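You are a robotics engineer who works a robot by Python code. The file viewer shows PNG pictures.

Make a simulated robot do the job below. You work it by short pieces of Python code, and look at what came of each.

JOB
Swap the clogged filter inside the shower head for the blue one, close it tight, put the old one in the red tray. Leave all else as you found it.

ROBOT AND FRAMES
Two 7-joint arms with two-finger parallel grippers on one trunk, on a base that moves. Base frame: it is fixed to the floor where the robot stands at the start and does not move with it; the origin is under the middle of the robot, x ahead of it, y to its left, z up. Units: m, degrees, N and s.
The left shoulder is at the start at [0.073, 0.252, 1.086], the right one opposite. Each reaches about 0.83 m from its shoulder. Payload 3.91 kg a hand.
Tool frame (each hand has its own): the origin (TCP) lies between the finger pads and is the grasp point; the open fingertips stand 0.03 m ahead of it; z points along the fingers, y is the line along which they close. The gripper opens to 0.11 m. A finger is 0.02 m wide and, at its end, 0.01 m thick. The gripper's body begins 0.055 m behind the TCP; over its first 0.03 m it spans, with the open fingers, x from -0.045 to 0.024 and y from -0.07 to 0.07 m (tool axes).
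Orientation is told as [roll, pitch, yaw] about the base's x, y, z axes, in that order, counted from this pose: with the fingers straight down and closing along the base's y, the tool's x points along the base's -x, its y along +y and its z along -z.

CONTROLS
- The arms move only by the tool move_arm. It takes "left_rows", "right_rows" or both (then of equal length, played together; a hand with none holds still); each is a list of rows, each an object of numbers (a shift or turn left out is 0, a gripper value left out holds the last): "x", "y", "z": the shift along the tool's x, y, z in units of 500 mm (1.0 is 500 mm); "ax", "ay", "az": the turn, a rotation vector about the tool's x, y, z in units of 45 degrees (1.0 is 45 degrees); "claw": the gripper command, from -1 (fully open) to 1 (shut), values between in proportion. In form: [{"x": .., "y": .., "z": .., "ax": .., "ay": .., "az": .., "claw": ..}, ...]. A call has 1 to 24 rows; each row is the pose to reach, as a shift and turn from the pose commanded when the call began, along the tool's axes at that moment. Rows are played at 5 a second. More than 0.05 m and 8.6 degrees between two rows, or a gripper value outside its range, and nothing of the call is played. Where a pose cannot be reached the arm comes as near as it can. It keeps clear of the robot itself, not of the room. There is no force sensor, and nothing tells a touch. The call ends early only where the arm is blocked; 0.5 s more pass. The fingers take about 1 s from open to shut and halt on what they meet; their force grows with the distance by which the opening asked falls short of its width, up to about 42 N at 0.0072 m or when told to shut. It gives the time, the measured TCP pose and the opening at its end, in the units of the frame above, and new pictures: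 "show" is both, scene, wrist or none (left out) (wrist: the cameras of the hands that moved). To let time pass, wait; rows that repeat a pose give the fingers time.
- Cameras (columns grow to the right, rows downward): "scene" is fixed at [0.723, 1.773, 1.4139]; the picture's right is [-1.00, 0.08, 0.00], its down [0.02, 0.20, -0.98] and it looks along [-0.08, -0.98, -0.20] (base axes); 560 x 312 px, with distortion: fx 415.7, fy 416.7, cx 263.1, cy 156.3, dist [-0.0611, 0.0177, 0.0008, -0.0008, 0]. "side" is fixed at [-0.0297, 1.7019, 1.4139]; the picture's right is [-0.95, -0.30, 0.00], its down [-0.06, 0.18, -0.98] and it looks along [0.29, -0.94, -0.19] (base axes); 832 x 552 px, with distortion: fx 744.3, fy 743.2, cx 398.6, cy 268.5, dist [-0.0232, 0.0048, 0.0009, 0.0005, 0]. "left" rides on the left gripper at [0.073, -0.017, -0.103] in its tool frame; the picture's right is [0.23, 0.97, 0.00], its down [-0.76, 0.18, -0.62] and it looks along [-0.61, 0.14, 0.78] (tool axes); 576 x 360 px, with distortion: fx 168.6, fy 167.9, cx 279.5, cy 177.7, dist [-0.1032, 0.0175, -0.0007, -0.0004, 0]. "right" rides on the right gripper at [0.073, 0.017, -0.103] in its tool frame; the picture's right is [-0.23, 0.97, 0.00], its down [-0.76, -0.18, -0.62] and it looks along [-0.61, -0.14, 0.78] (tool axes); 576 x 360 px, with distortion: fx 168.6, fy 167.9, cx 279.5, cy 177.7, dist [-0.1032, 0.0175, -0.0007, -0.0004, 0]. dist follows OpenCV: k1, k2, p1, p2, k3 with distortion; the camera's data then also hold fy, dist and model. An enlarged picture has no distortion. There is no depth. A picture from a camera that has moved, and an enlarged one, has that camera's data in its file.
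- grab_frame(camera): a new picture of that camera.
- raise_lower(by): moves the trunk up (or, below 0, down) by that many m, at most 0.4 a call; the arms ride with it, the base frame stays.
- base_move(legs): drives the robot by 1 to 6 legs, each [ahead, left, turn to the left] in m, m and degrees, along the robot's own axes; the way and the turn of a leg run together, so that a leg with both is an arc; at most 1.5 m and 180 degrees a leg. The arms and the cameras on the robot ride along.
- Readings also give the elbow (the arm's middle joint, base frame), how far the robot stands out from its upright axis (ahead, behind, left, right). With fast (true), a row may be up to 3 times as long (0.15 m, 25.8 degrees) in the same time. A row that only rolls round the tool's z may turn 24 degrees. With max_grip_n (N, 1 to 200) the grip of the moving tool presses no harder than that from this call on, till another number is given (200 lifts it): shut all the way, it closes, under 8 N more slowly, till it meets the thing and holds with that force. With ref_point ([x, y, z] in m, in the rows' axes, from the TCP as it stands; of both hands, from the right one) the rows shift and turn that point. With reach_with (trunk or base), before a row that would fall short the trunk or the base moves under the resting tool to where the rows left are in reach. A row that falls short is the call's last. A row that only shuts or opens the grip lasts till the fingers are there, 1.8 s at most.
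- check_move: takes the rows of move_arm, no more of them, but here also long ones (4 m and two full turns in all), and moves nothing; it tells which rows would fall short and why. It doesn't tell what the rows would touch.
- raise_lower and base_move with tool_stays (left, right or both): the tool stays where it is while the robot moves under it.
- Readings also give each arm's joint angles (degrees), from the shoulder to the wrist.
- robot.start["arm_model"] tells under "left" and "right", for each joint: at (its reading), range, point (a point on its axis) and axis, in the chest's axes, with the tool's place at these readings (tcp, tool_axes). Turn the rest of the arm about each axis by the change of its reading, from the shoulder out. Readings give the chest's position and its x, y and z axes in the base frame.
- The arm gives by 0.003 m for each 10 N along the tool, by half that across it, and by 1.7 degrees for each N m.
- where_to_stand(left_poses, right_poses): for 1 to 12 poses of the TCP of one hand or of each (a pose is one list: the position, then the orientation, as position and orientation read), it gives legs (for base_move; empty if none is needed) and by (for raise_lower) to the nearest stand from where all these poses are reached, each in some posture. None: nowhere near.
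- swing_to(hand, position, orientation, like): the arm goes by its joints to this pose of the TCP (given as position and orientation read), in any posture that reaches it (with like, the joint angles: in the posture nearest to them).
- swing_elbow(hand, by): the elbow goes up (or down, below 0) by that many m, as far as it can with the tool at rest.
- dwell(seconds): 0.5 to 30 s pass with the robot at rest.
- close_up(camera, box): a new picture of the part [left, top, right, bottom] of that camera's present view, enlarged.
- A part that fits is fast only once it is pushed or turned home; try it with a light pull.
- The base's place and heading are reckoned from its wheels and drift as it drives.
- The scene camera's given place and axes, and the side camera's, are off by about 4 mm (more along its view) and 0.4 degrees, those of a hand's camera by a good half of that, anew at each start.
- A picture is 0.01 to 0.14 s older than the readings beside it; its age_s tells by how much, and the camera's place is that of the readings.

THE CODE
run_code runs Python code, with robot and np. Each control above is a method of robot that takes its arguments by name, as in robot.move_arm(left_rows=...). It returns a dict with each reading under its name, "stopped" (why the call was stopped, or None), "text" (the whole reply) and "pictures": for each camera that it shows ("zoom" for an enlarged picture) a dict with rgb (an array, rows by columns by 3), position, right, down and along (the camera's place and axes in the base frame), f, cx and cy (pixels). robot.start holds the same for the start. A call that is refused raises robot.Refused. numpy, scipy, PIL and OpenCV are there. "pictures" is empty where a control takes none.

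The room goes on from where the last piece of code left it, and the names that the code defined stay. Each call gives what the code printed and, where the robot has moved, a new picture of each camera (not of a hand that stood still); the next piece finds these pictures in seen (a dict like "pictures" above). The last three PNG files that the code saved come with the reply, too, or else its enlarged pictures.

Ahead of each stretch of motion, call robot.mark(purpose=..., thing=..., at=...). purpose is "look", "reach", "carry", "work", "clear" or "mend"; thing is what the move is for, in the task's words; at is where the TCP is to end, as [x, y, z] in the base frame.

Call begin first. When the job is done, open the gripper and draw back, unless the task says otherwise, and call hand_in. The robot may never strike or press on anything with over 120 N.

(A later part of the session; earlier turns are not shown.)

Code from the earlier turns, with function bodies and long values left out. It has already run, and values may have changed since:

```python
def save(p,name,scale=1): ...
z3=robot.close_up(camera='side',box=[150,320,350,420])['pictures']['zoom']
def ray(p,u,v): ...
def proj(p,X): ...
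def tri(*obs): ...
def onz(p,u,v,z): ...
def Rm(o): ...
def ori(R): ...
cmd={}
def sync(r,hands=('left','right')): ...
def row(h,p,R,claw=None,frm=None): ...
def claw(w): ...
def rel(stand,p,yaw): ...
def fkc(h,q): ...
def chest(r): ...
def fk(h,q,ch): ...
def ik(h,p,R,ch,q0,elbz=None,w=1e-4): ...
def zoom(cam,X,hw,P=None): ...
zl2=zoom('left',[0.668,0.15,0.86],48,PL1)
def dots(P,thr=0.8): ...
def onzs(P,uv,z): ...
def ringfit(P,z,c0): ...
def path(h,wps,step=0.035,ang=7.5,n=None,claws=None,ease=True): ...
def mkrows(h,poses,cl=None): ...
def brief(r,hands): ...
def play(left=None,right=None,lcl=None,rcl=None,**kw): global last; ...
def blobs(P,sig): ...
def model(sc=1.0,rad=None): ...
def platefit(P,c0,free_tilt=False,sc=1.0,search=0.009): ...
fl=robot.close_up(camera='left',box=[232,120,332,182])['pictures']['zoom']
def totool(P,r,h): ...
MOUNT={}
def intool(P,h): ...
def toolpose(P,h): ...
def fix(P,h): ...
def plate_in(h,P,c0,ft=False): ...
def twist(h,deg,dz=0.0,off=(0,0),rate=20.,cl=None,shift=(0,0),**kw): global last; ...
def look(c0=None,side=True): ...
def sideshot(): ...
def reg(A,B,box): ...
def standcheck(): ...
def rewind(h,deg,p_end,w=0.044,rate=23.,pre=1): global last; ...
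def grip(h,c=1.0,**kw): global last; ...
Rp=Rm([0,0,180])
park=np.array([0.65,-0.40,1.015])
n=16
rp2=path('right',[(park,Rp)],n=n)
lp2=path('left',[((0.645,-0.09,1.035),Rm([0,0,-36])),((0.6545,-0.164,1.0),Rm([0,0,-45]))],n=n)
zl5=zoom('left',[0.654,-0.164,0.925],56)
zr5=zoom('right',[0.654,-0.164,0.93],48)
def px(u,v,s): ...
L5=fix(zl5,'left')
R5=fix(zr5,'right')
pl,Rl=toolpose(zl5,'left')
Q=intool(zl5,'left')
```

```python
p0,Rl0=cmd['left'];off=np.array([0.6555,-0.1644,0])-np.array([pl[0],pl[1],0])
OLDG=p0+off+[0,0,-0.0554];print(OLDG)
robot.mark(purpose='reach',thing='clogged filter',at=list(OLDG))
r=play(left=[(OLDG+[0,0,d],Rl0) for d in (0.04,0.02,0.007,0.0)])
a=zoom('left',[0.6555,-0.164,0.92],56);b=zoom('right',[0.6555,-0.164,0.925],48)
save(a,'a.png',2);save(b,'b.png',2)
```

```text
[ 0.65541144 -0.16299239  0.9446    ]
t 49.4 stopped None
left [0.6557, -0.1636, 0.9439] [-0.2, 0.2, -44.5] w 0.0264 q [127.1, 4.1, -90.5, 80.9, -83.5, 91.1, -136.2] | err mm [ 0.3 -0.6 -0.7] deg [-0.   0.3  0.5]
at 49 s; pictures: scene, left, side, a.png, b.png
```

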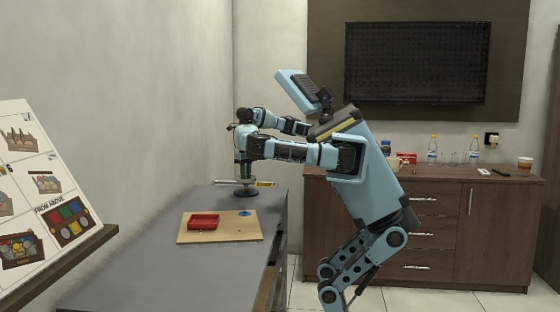

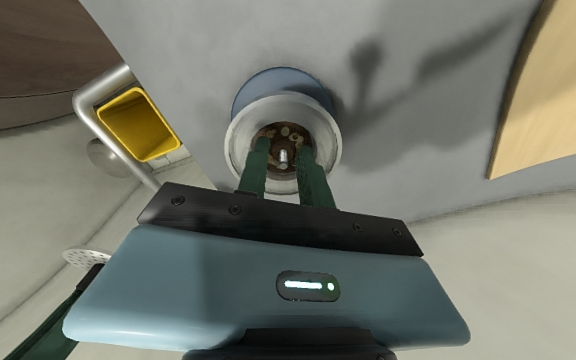

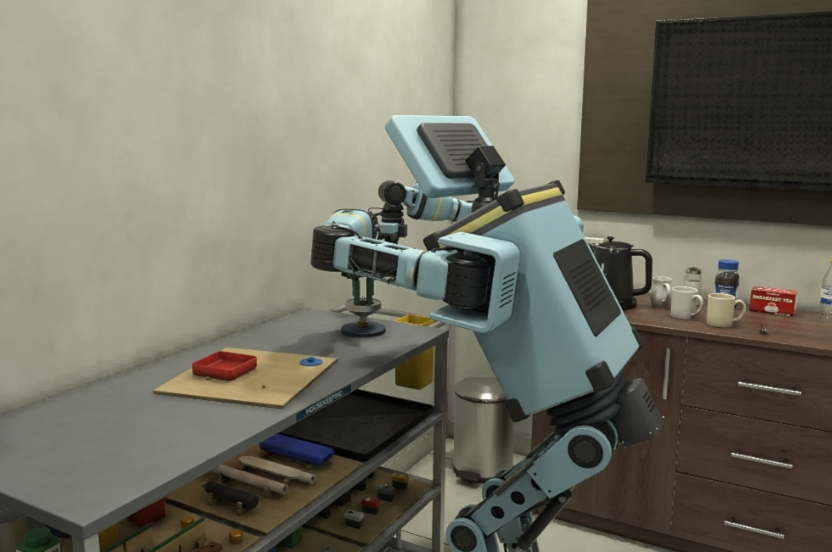

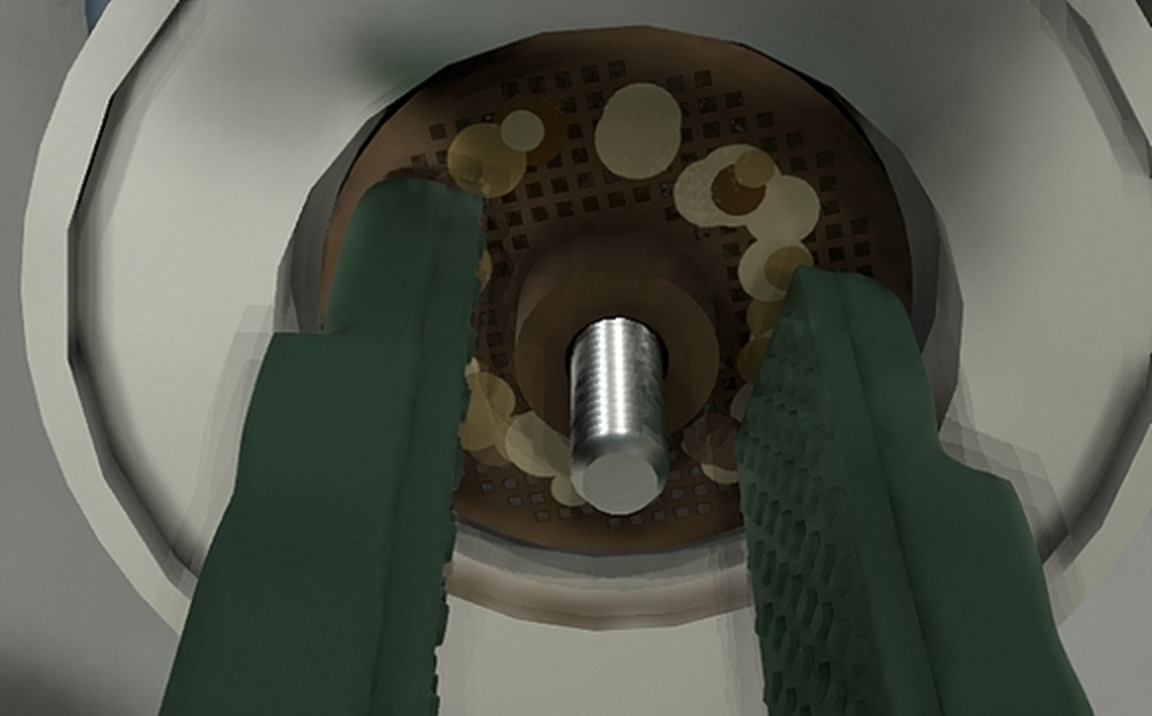

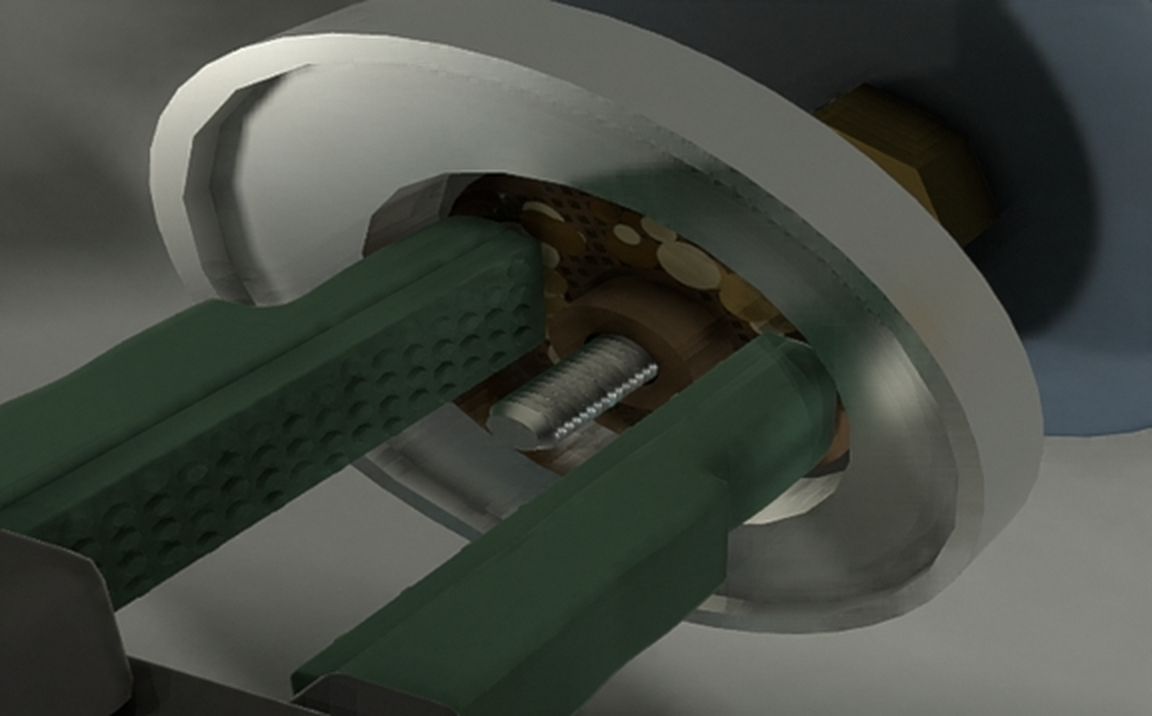

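```python
def TL(P,h='left'):
    Q=intool(P,h);Q['position']=MOUNT[h]['true'];return Q
zl6=a;print('stud in tool',onz(TL(a),*px(620,482,2),0.0046),'hub',onz(TL(a),*px(617,364,2),0.0235))
grip('left',1.0,max_grip_n=15)
a=zoom('left',[0.6555,-0.164,0.92],56);save(a,'a.png',1.5)
robot.mark(purpose='carry',thing='clogged filter',at=list(OLDG+[0,0,0.05]))
r=play(left=[(OLDG+[0,0,d],Rl0) for d in (0.003,0.009,0.018,0.028,0.04,0.05)])
b=zoom('right',[0.6555,-0.164,0.945],56);c=zoom('left',[0.6555,-0.164,0.96],56)
save(b,'b.png',2);save(c,'c.png',1.5)
```

```text
stud in tool [ 0.0003 -0.0002  0.0046] hub [-0.0001  0.      0.0235]
t 50.8 stopped None
left [0.6558, -0.1636, 0.944] [0.0, 0.2, -45.1] w 0.0167 q [127.1, 4.1, -90.5, 80.9, -83.5, 91.1, -136.6] | err mm [ 0.4 -0.6 -0.6] deg [ 0.1  0.1 -0.1]
t 52.4 stopped None
left [0.6569, -0.1648, 0.9943] [0.0, 0.2, -45.1] w 0.0167 q [131.1, 3.4, -87.2, 78.3, -80.3, 95.4, -137.7] | err mm [ 1.5 -1.8 -0.3] deg [ 0.1  0.1 -0.1]
at 52 s; pictures: scene, left, side, a.png, b.png, c.png
```

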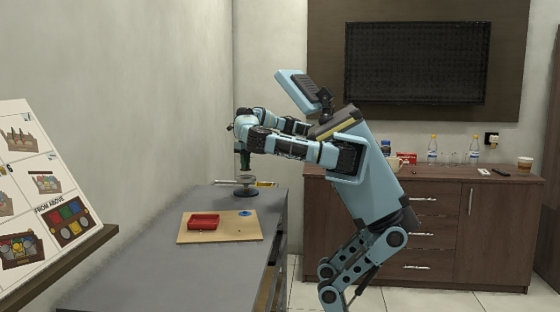

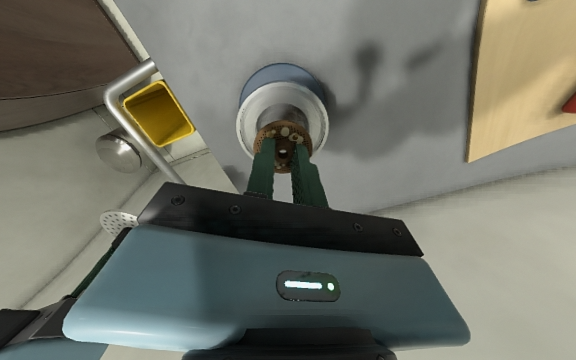

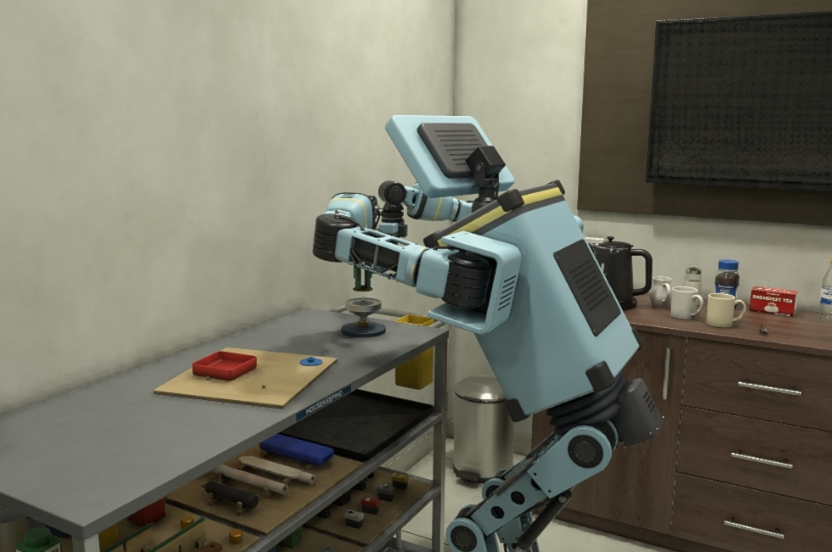

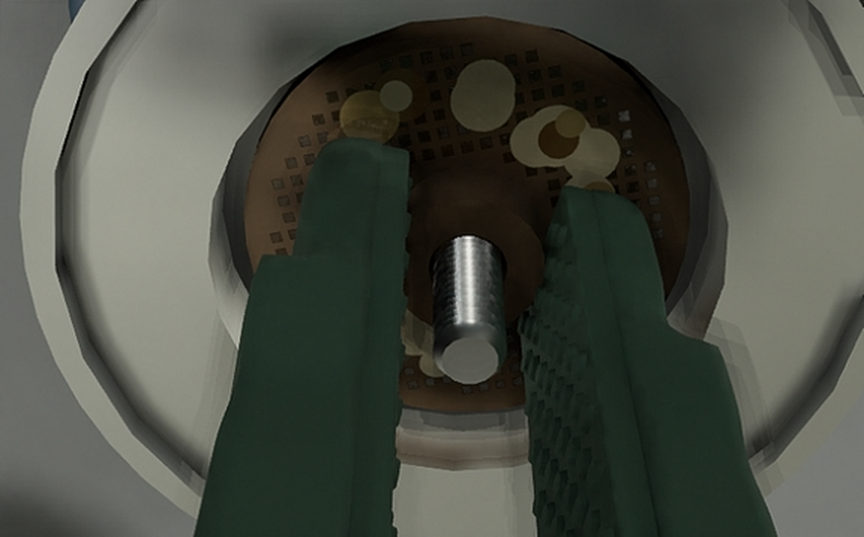

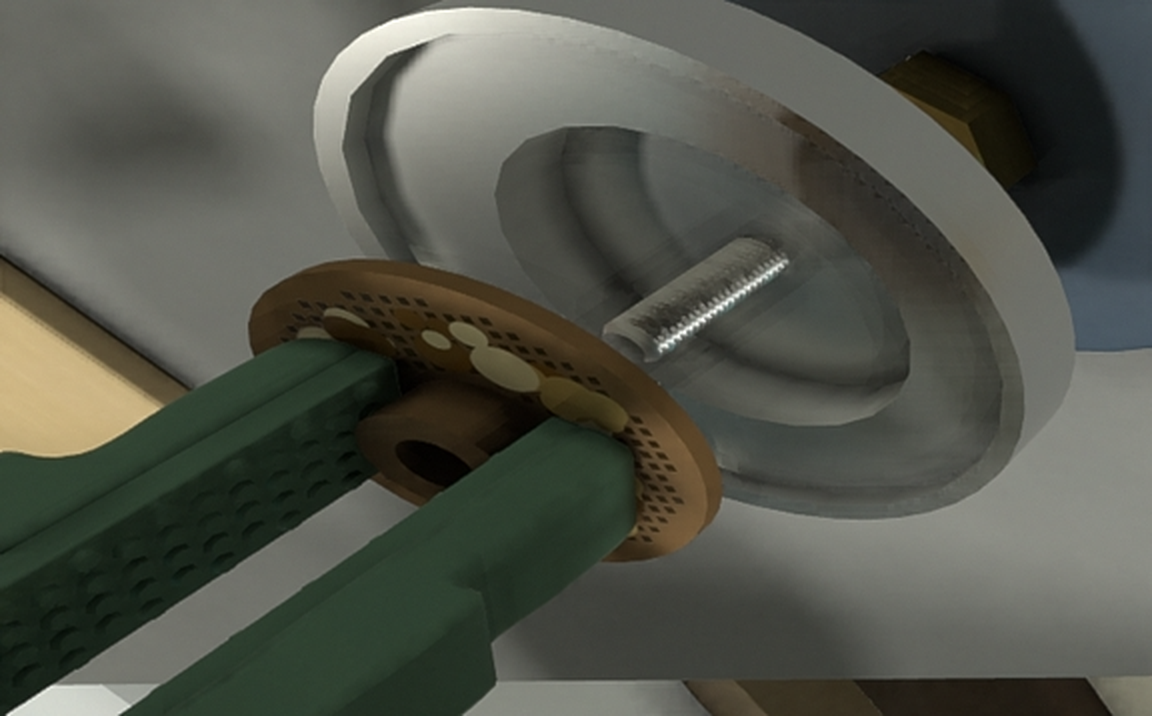

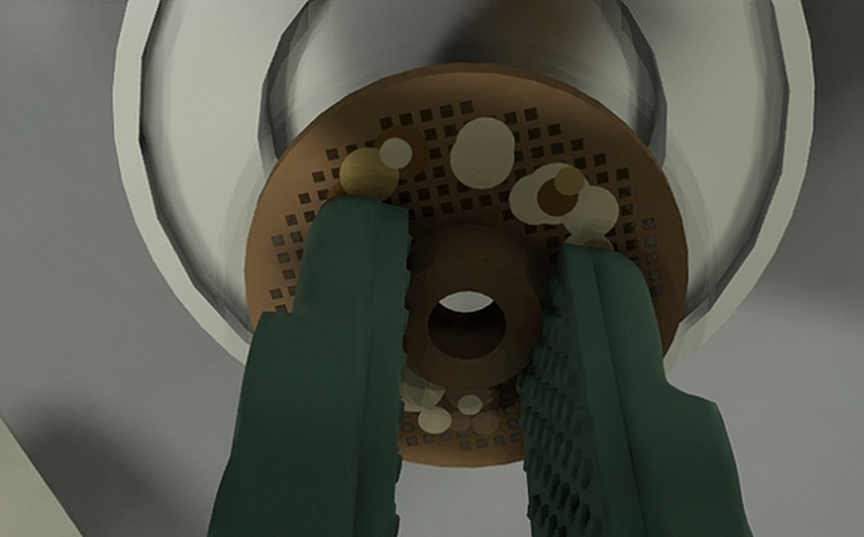

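```python
zold=c;print('old hole in tool',onz(TL(c),*px(467,325,1.5),0.0235))
zr6=zoom('right',[0.672,0.15,0.86],40);save(zr6,'a.png',1.5)
print('blue hole',tri((fix(zl2,'left'),*px(554,382,2)),(fix(fl,'left'),*px(1096,176,2.5))))
for z in (0.855,0.858,0.861): print(z,onz(fix(fl,'left'),*px(1096,176,2.5),z),onz(fix(zl2,'left'),*px(554,382,2),z),'disc dia',np.linalg.norm(onz(fix(fl,'left'),*px(892,150,2.5),z-0.008)-onz(fix(fl,'left'),*px(1287,125,2.5),z-0.008)))
lp=path('left',[((0.67,-0.11,1.005),Rm([0,0,-41])),((0.80,0.21,0.985),Rm([0,0,-16])),((0.828,0.275,0.94),Rm([0,0,-12]))],step=0.042)
print(len(lp),robot.check_move(left_rows=mkrows('left',lp+[(np.array([0.828,0.275,0.884]),Rm([0,0,-12]))]))['text'])
```

```text
old hole in tool [-0.0001 -0.      0.0235]
blue hole (array([0.6737, 0.1537, 0.8541]), [0.0002, 0.0002])
0.855 [0.6732 0.1536 0.855 ] [0.6734 0.1532 0.855 ] disc dia 0.05413141416959285
0.858 [0.6719 0.153  0.858 ] [0.6717 0.1515 0.858 ] disc dia 0.05363357157601944
0.861 [0.6706 0.1524 0.861 ] [0.67   0.1499 0.861 ] disc dia 0.05312645292130842
14 every row is in reach
at 52 s; pictures: scene, side, a.png
```

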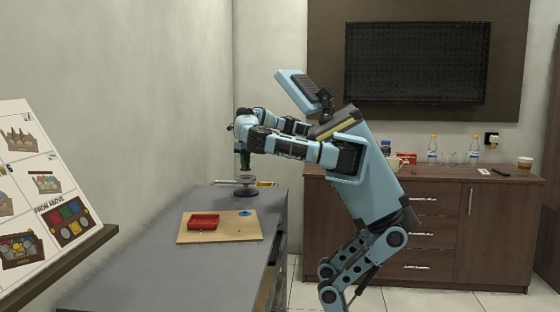

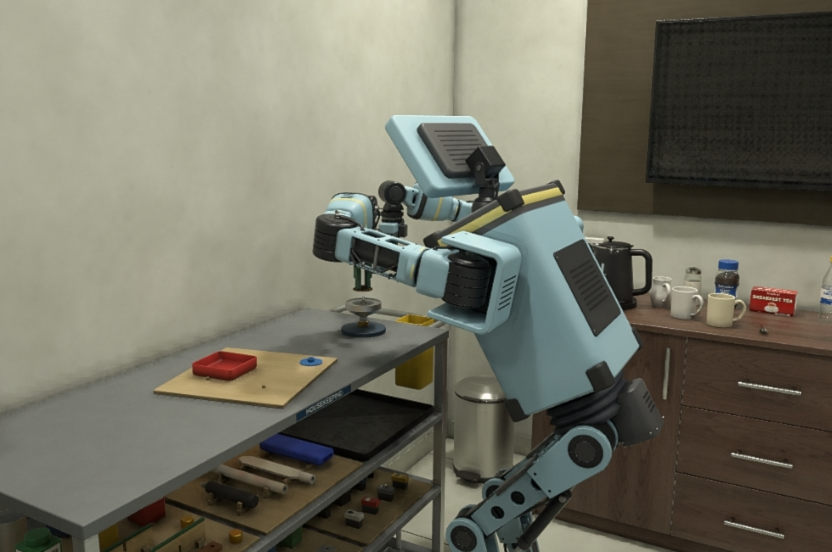

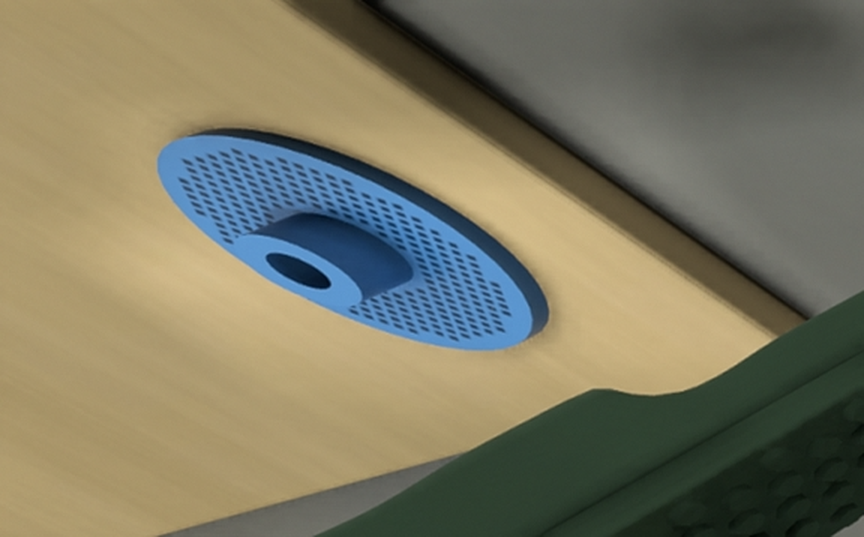

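```python
print(tri((fix(zl2,'left'),*px(554,382,2)),(fix(fl,'left'),*px(1096,176,2.5)),(fix(zr6,'right'),*px(298,270,1.5))))
robot.mark(purpose='carry',thing='clogged filter to the red tray',at=[0.828,0.275,0.94])
r=play(left=lp)
zt=zoom('left',[0.828,0.275,0.86],90);save(zt,'a.png',2)
zts=robot.close_up(camera='side',box=[170,310,280,390])['pictures']['zoom'];save(zts,'b.png',1.3)
```

```text
(array([0.6719, 0.1524, 0.8583]), [0.0009, 0.0006, 0.0005])
t 55.7 stopped None
left [0.829, 0.2741, 0.9378] [-0.2, -0.2, -11.9] w 0.0167 q [125.4, 54.7, -90.3, 76.7, -88.0, 93.8, -158.1] | err mm [ 1.  -0.9 -2.2] deg [-0.2 -0.2  0.1]
at 56 s; pictures: scene, left, side, a.png, b.png
```

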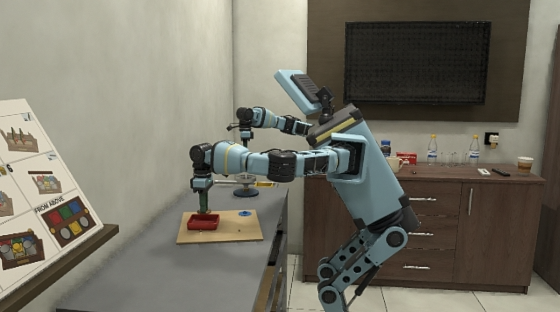

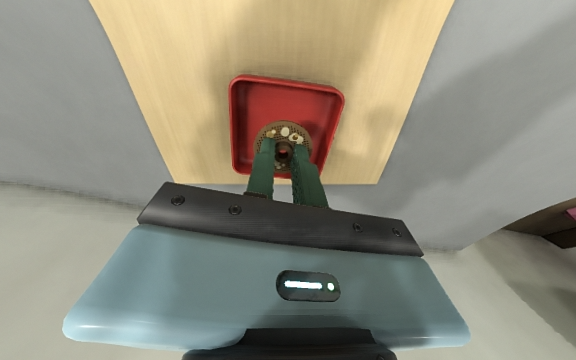

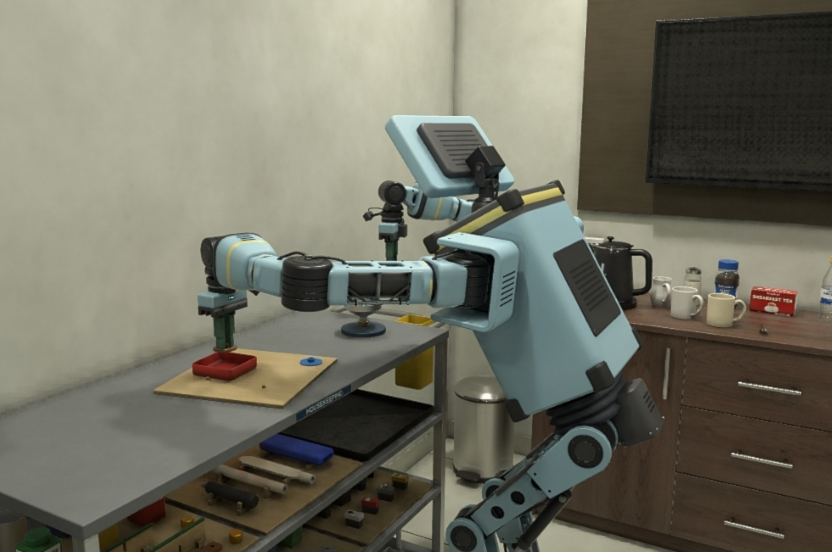

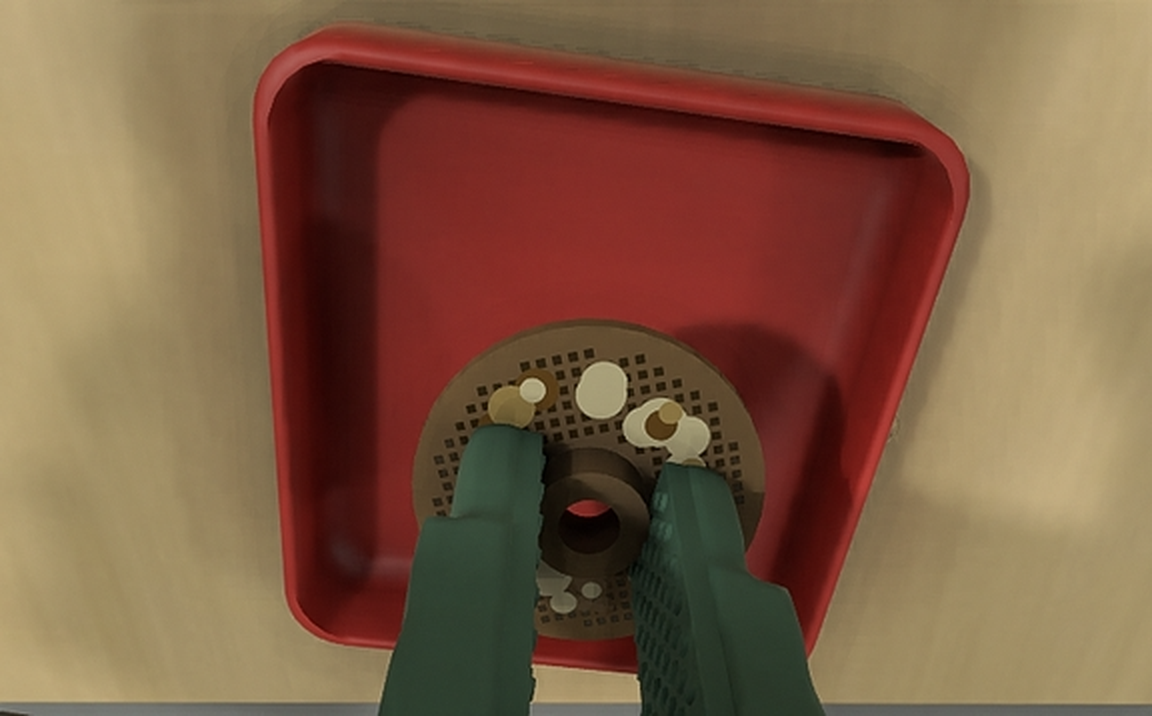

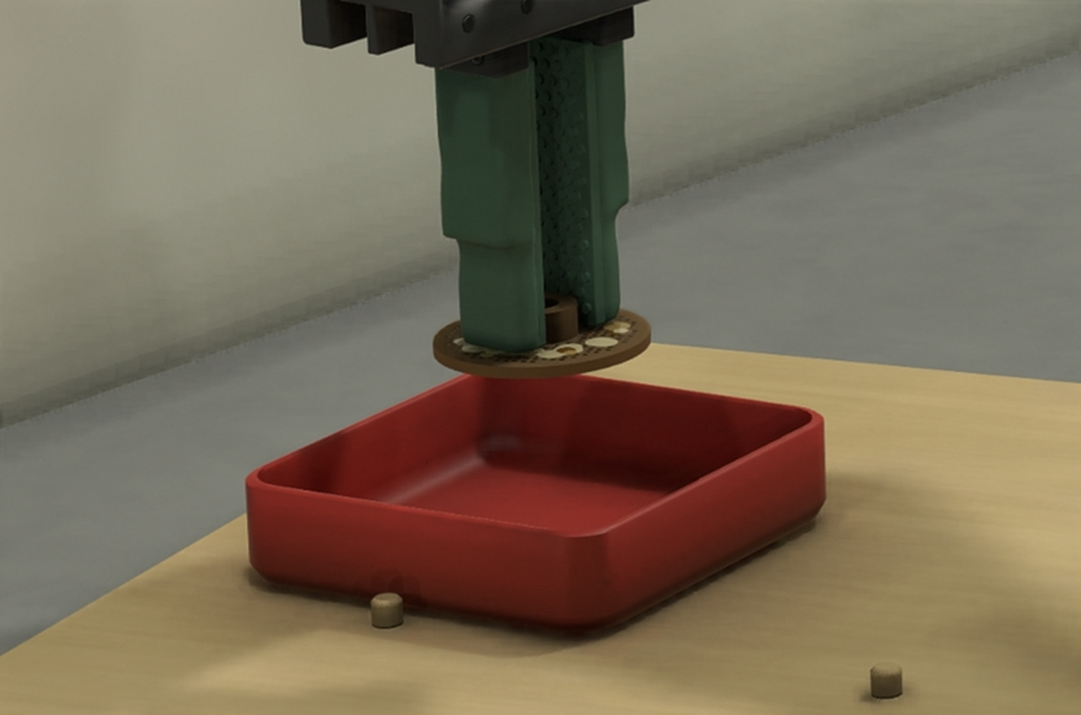

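```python
LT=fix(zt,'left');pl,Rl=toolpose(zt,'left');print(pl.round(4))
disc=pl+Rl@np.array([0,0,0.0315]);print('disc in side pic',proj(zts,disc)*1.3,'seen',(542,337))
Z=dict(zts);d=proj(zts,disc)[0]-np.array(px(542,337,1.3));Z['cx']-=d[0];Z['cy']-=d[1]
for z in (0.868,0.872,0.876):
    P=np.array([onz(LT,*px(u,v,2),z) for u,v in ((283,72),(945,150),(795,672),(303,628))])
    Qs=np.array([onz(Z,*px(u,v,1.3),z) for u,v in ((818,415),(585,534),(251,480))])
    print(z,P[:,:2].round(3).tolist(),P.mean(0).round(4),'| side',Qs[:,:2].round(3).tolist())
print('height',np.linalg.norm(P[0]-P[1]))
```

```text
[0.828  0.2742 0.9377]
disc in side pic [[557.38294375 355.8544562 ]] seen (542, 337)
0.868 [[0.777, 0.226], [0.785, 0.329], [0.892, 0.323], [0.882, 0.214]] [0.834  0.2731 0.868 ] | side [[0.788, 0.205], [0.798, 0.308], [0.901, 0.296]]
0.872 [[0.776, 0.227], [0.784, 0.328], [0.889, 0.322], [0.879, 0.215]] [0.8322 0.273  0.872 ] | side [[0.782, 0.216], [0.792, 0.318], [0.894, 0.306]]
0.876 [[0.776, 0.228], [0.784, 0.327], [0.885, 0.321], [0.876, 0.216]] [0.8303 0.273  0.876 ] | side [[0.776, 0.227], [0.786, 0.328], [0.887, 0.317]]
height 0.098924011240952
at 56 s; pictures: none, as the robot has not moved
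```

```python
def sidefix(P):
    Q=dict(P);k=P['f']/zts['f'];Q['cx']=P['cx']-d[0]*k;Q['cy']=P['cy']-d[1]*k;return Q
zb=robot.close_up(camera='left',box=[330,140,426,200])['pictures']['zoom'];save(zb,'a.png',2)
Z3=sidefix(z3)
print('blue by side+hand',tri((Z3,670.5,225),(fix(fl,'left'),*px(1096,176,2.5))))
print('c1',tri((Z3,779,224),(fix(zl2,'left'),*px(358,167,2))))
print('tray corner foot',[onz(Z,*px(583,633,1.3),z) for z in (0.845,0.848,0.851)])
```

```text
blue by side+hand (array([0.6708, 0.1526, 0.8596]), [0.0004, 0.0004])
c1 (array([0.6256, 0.0969, 0.8467]), [0.0008, 0.0008])
tray corner foot [array([0.7954, 0.3153, 0.845 ]), array([0.7911, 0.3226, 0.848 ]), array([0.7867, 0.3299, 0.851 ])]
at 56 s; pictures: a.png
```

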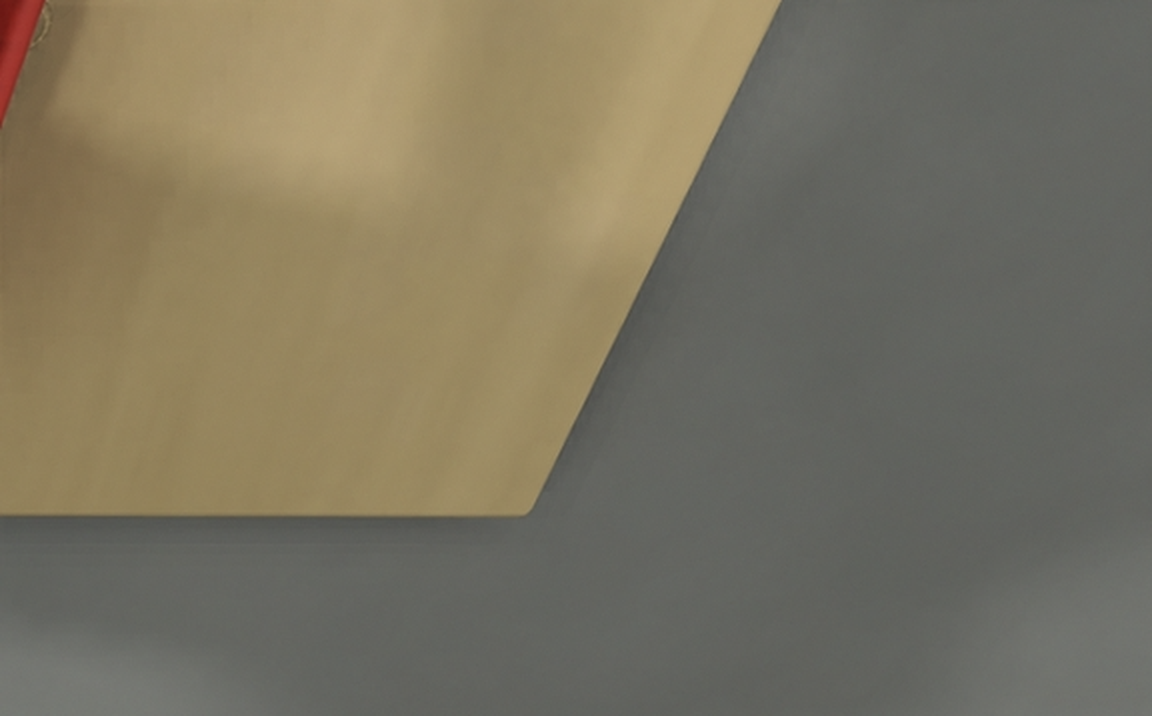

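```python
TG=np.array([0.8295,0.274,0.8875]);Rt=Rm([0,0,-12])
robot.mark(purpose='carry',thing='clogged filter into the red tray',at=list(TG))
r=play(left=[(TG+[0,0,dz],Rt) for dz in (0.036,0.017,0.005,0.0)])
a=zoom('left',[0.828,0.275,0.86],90);save(a,'a.png',1.5)
b=robot.close_up(camera='scene',box=[175,195,235,240])['pictures']['zoom'];save(b,'b.png',2)
```

```text
t 56.9 stopped None
left [0.8298, 0.2736, 0.8873] [-0.2, -0.2, -11.9] w 0.0167 q [121.2, 54.6, -93.0, 76.6, -88.9, 87.4, -158.2] | err mm [ 0.3 -0.4 -0.2] deg [-0.2 -0.2  0.1]
at 57 s; pictures: scene, left, side, a.png, b.png
```

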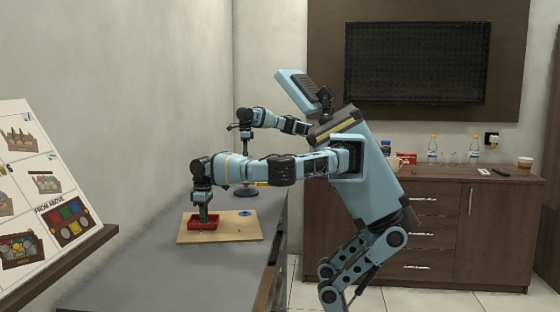

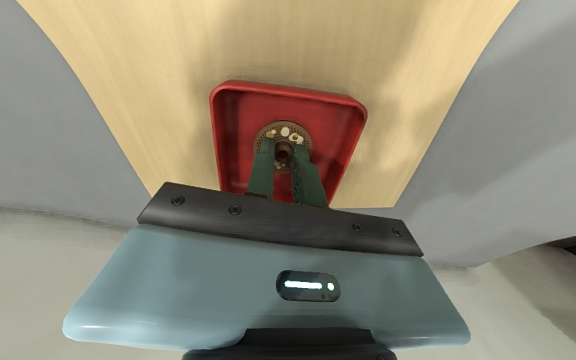

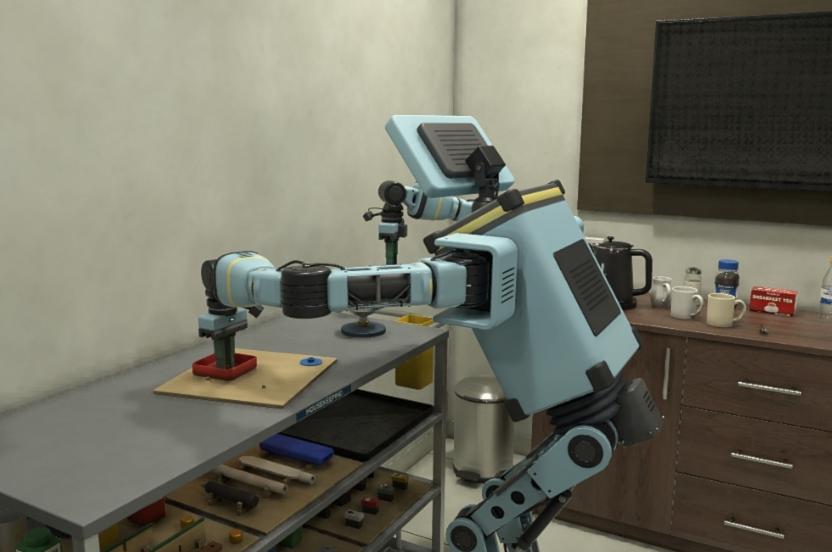

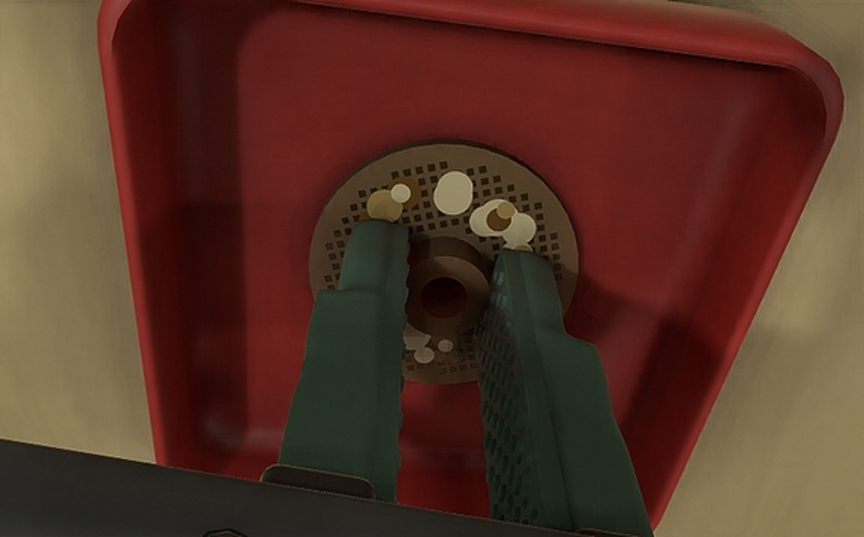

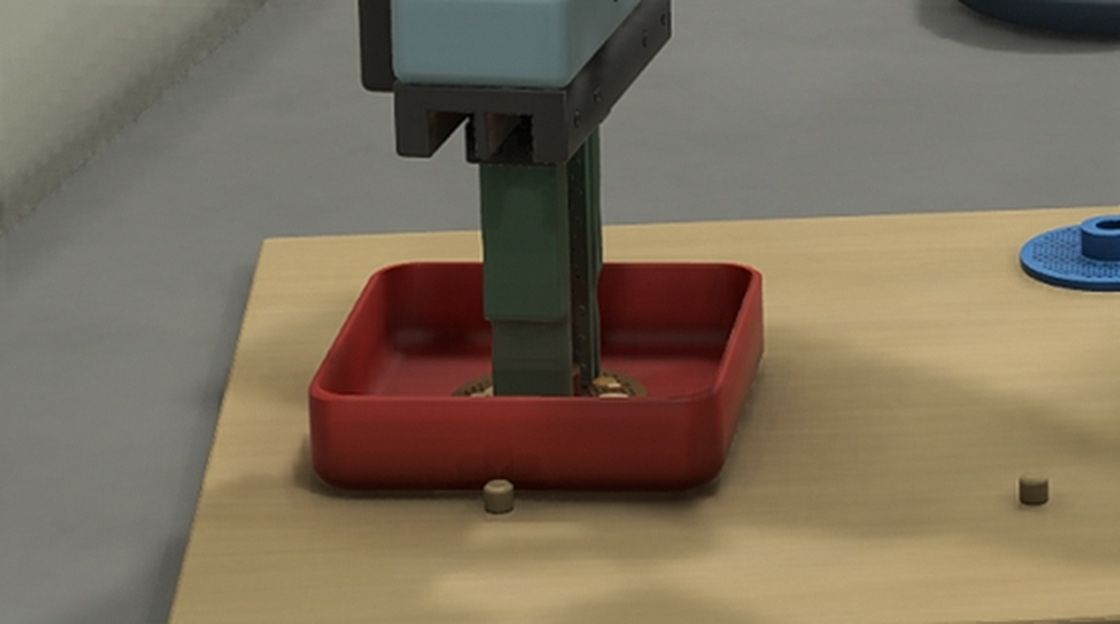

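```python
BH=np.array([0.672,0.1528,0.8585]);Rb=Rm([0,0,-30])
lp=path('left',[(TG+[-0.002,-0.001,0.035],Rt),(TG+[-0.03,-0.022,0.058],Rm([0,0,-15])),((0.69,0.167,0.94),Rm([0,0,-28])),(BH+[0,0,0.055],Rb)],step=0.035)
chk=robot.check_move(left_rows=mkrows('left',lp+[(BH+[0,0,0.0235],Rb)]))['text'];print(len(lp),chk)
if 'every row' in chk:
    robot.mark(purpose='clear',thing='clogged filter in the red tray',at=list(TG))
    grip('left',claw(0.028))
    robot.mark(purpose='reach',thing='blue filter',at=list(BH+[0,0,0.055]))
    r=play(left=lp)
    zb1=zoom('left',BH,48);save(zb1,'a.png',2.5)
    zb2=zoom('right',BH+[0,0,0.01],44);save(zb2,'b.png',2)
    zb3=robot.close_up(camera='side',box=[275,325,345,378])['pictures']['zoom'];save(zb3,'c.png',1.5)
```

```text
9 every row is in reach
t 57.4 stopped None
left [0.8298, 0.2736, 0.8873] [-0.2, -0.2, -11.9] w 0.0278 q [121.2, 54.6, -93.0, 76.7, -89.0, 87.4, -158.2] | err mm [ 0.3 -0.4 -0.2] deg [-0.2 -0.2  0.1]
t 59.6 stopped None
left [0.6725, 0.1526, 0.9129] [0.1, 0.1, -29.8] w 0.0278 q [124.7, 57.8, -91.8, 117.6, -87.4, 90.5, -138.2] | err mm [ 0.5 -0.2 -0.6] deg [0.1 0.  0.2]
at 60 s; pictures: scene, left, side, a.png, b.png, c.png
```

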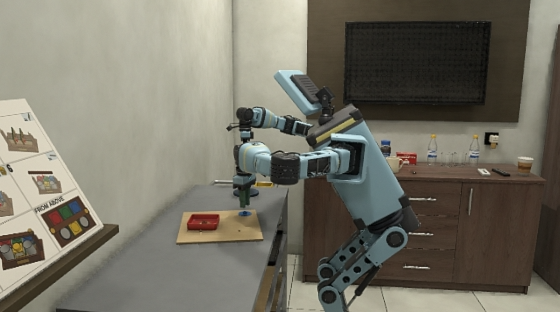

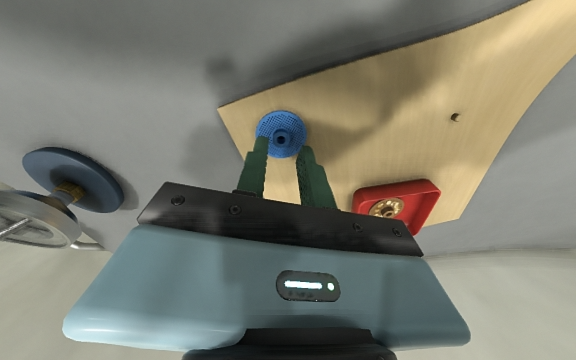

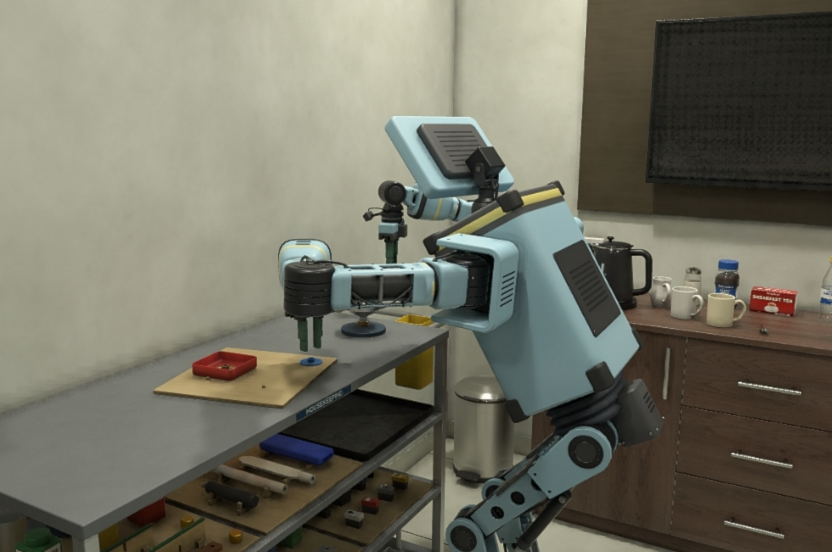

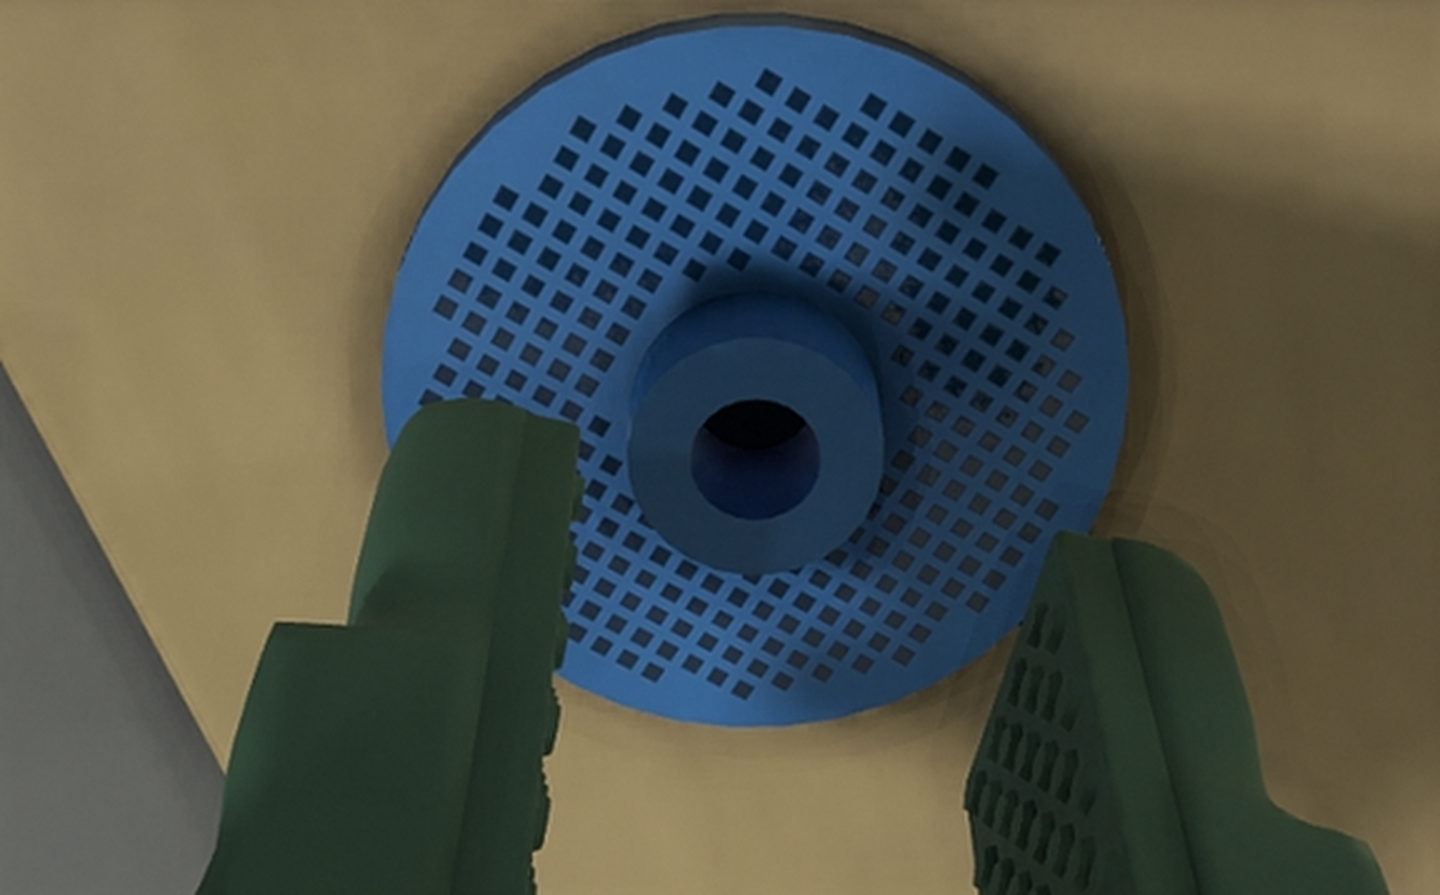

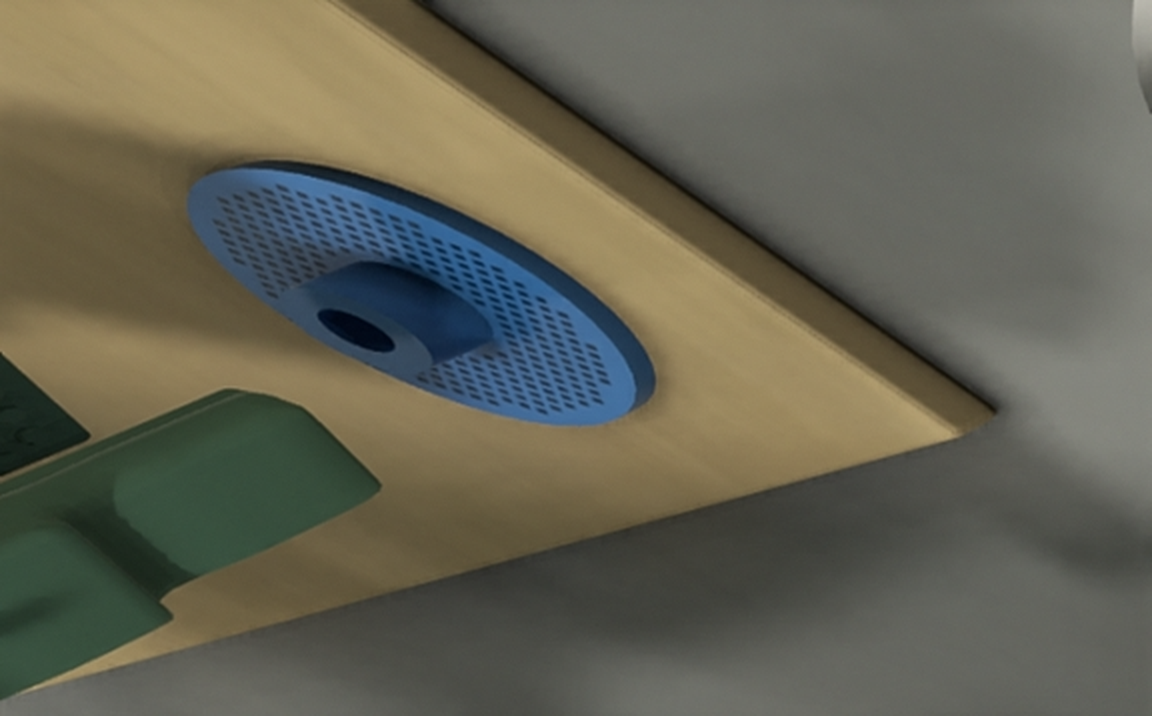

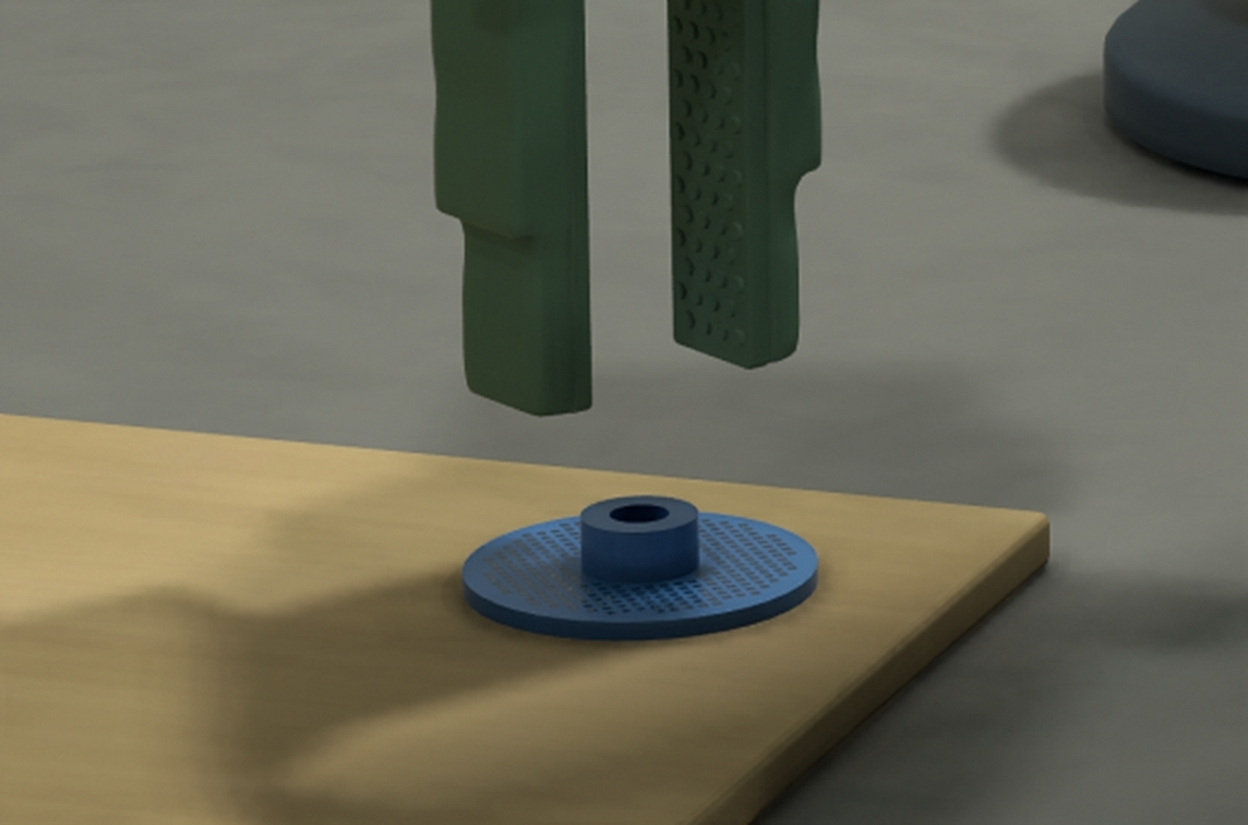

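```python
def circ(X):
    A=np.c_[2*X[:,:2],np.ones(len(X))];s=np.linalg.lstsq(A,(X[:,:2]**2).sum(1),rcond=None)[0];return s[:2],np.sqrt(s[2]+s[:2]@s[:2])
def cfit(Q,pts,s,z): 
    c,rr=circ(onzs(Q,[px(u,v,s) for u,v in pts],z));return c.round(4),round(2*rr,4)
print('old disc',cfit(TL(zold),[(245,272),(689,272),(466,71),(466,467)],1.5,0.0315))
for z in (0.050,0.052,0.054):
    print(z,'disc',cfit(TL(zb1),[(383,375),(1129,375),(756,26),(756,727)],2.5,z+0.008),'hub',cfit(TL(zb1),[(628,456),(884,456),(756,336),(756,575)],2.5,z),'hole',cfit(TL(zb1),[(691,459),(820,459),(756,399),(756,519)],2.5,z))
pl,Rl=toolpose(zb1,'left');Zs=dict(zb3);dd=proj(zb3,pl+Rl@np.array([0,0,0.03]))[0]-np.array(px(633,374,1.5));Zs['cx']-=dd[0];Zs['cy']-=dd[1]
X,e=tri((Zs,*px(640,513,1.5)),(fix(zb1,'left'),*px(756,459,2.5)));print(X,e,Rl.T@(X-pl),ori(Rl))
```

```text
old disc (array([0., 0.]), np.float64(0.0543))
0.05 disc (array([ 0.0006, -0.0017]), np.float64(0.0532)) hub (array([ 0.0006, -0.0017]), np.float64(0.0178)) hole (array([ 0.0005, -0.0018]), np.float64(0.0089))
0.052 disc (array([-0.0003, -0.0014]), np.float64(0.0539)) hub (array([-0.0003, -0.0015]), np.float64(0.018)) hole (array([-0.0004, -0.0015]), np.float64(0.0091))
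0.054 disc (array([-0.0012, -0.0012]), np.float64(0.0545)) hub (array([-0.0013, -0.0012]), np.float64(0.0182)) hole (array([-0.0013, -0.0013]), np.float64(0.0092))
[0.6718 0.1522 0.8586] [0.0001, 0.0001] [-0.00065341 -0.0013246   0.05240217] [  0.02384594   0.1618264  -29.69166762]
at 60 s; pictures: none, as the robot has not moved
```

```python
p0,Rb=cmd['left'];BG=p0+Rb@np.array([-0.0006,-0.0014,0.029]);print(BG)
robot.mark(purpose='reach',thing='blue filter',at=list(BG))
r=play(left=[(BG+[0,0,dz],Rb) for dz in (0.017,0.005,0.0)])
grip('left',1.0,max_grip_n=15)
zb4=zoom('left',BH,48);save(zb4,'a.png',2)
zb5=robot.close_up(camera='side',box=[275,325,345,378])['pictures']['zoom'];save(zb5,'c.png',1.5)
```

```text
[0.67181962 0.15128756 0.8845    ]
t 60.7 stopped None
left [0.673, 0.1513, 0.8837] [0.0, 0.0, -29.8] w 0.0278 q [121.4, 57.4, -93.1, 117.4, -90.8, 87.7, -138.1] | err mm [ 1.2  0.  -0.8] deg [0.  0.  0.2]
t 61.9 stopped None
left [0.6732, 0.1513, 0.8835] [0.0, 0.2, -29.7] w 0.0173 q [121.4, 57.4, -93.1, 117.3, -90.8, 87.7, -138.1] | err mm [ 1.4  0.  -1. ] deg [0.1 0.2 0.3]
at 62 s; pictures: scene, left, side, a.png, c.png
```

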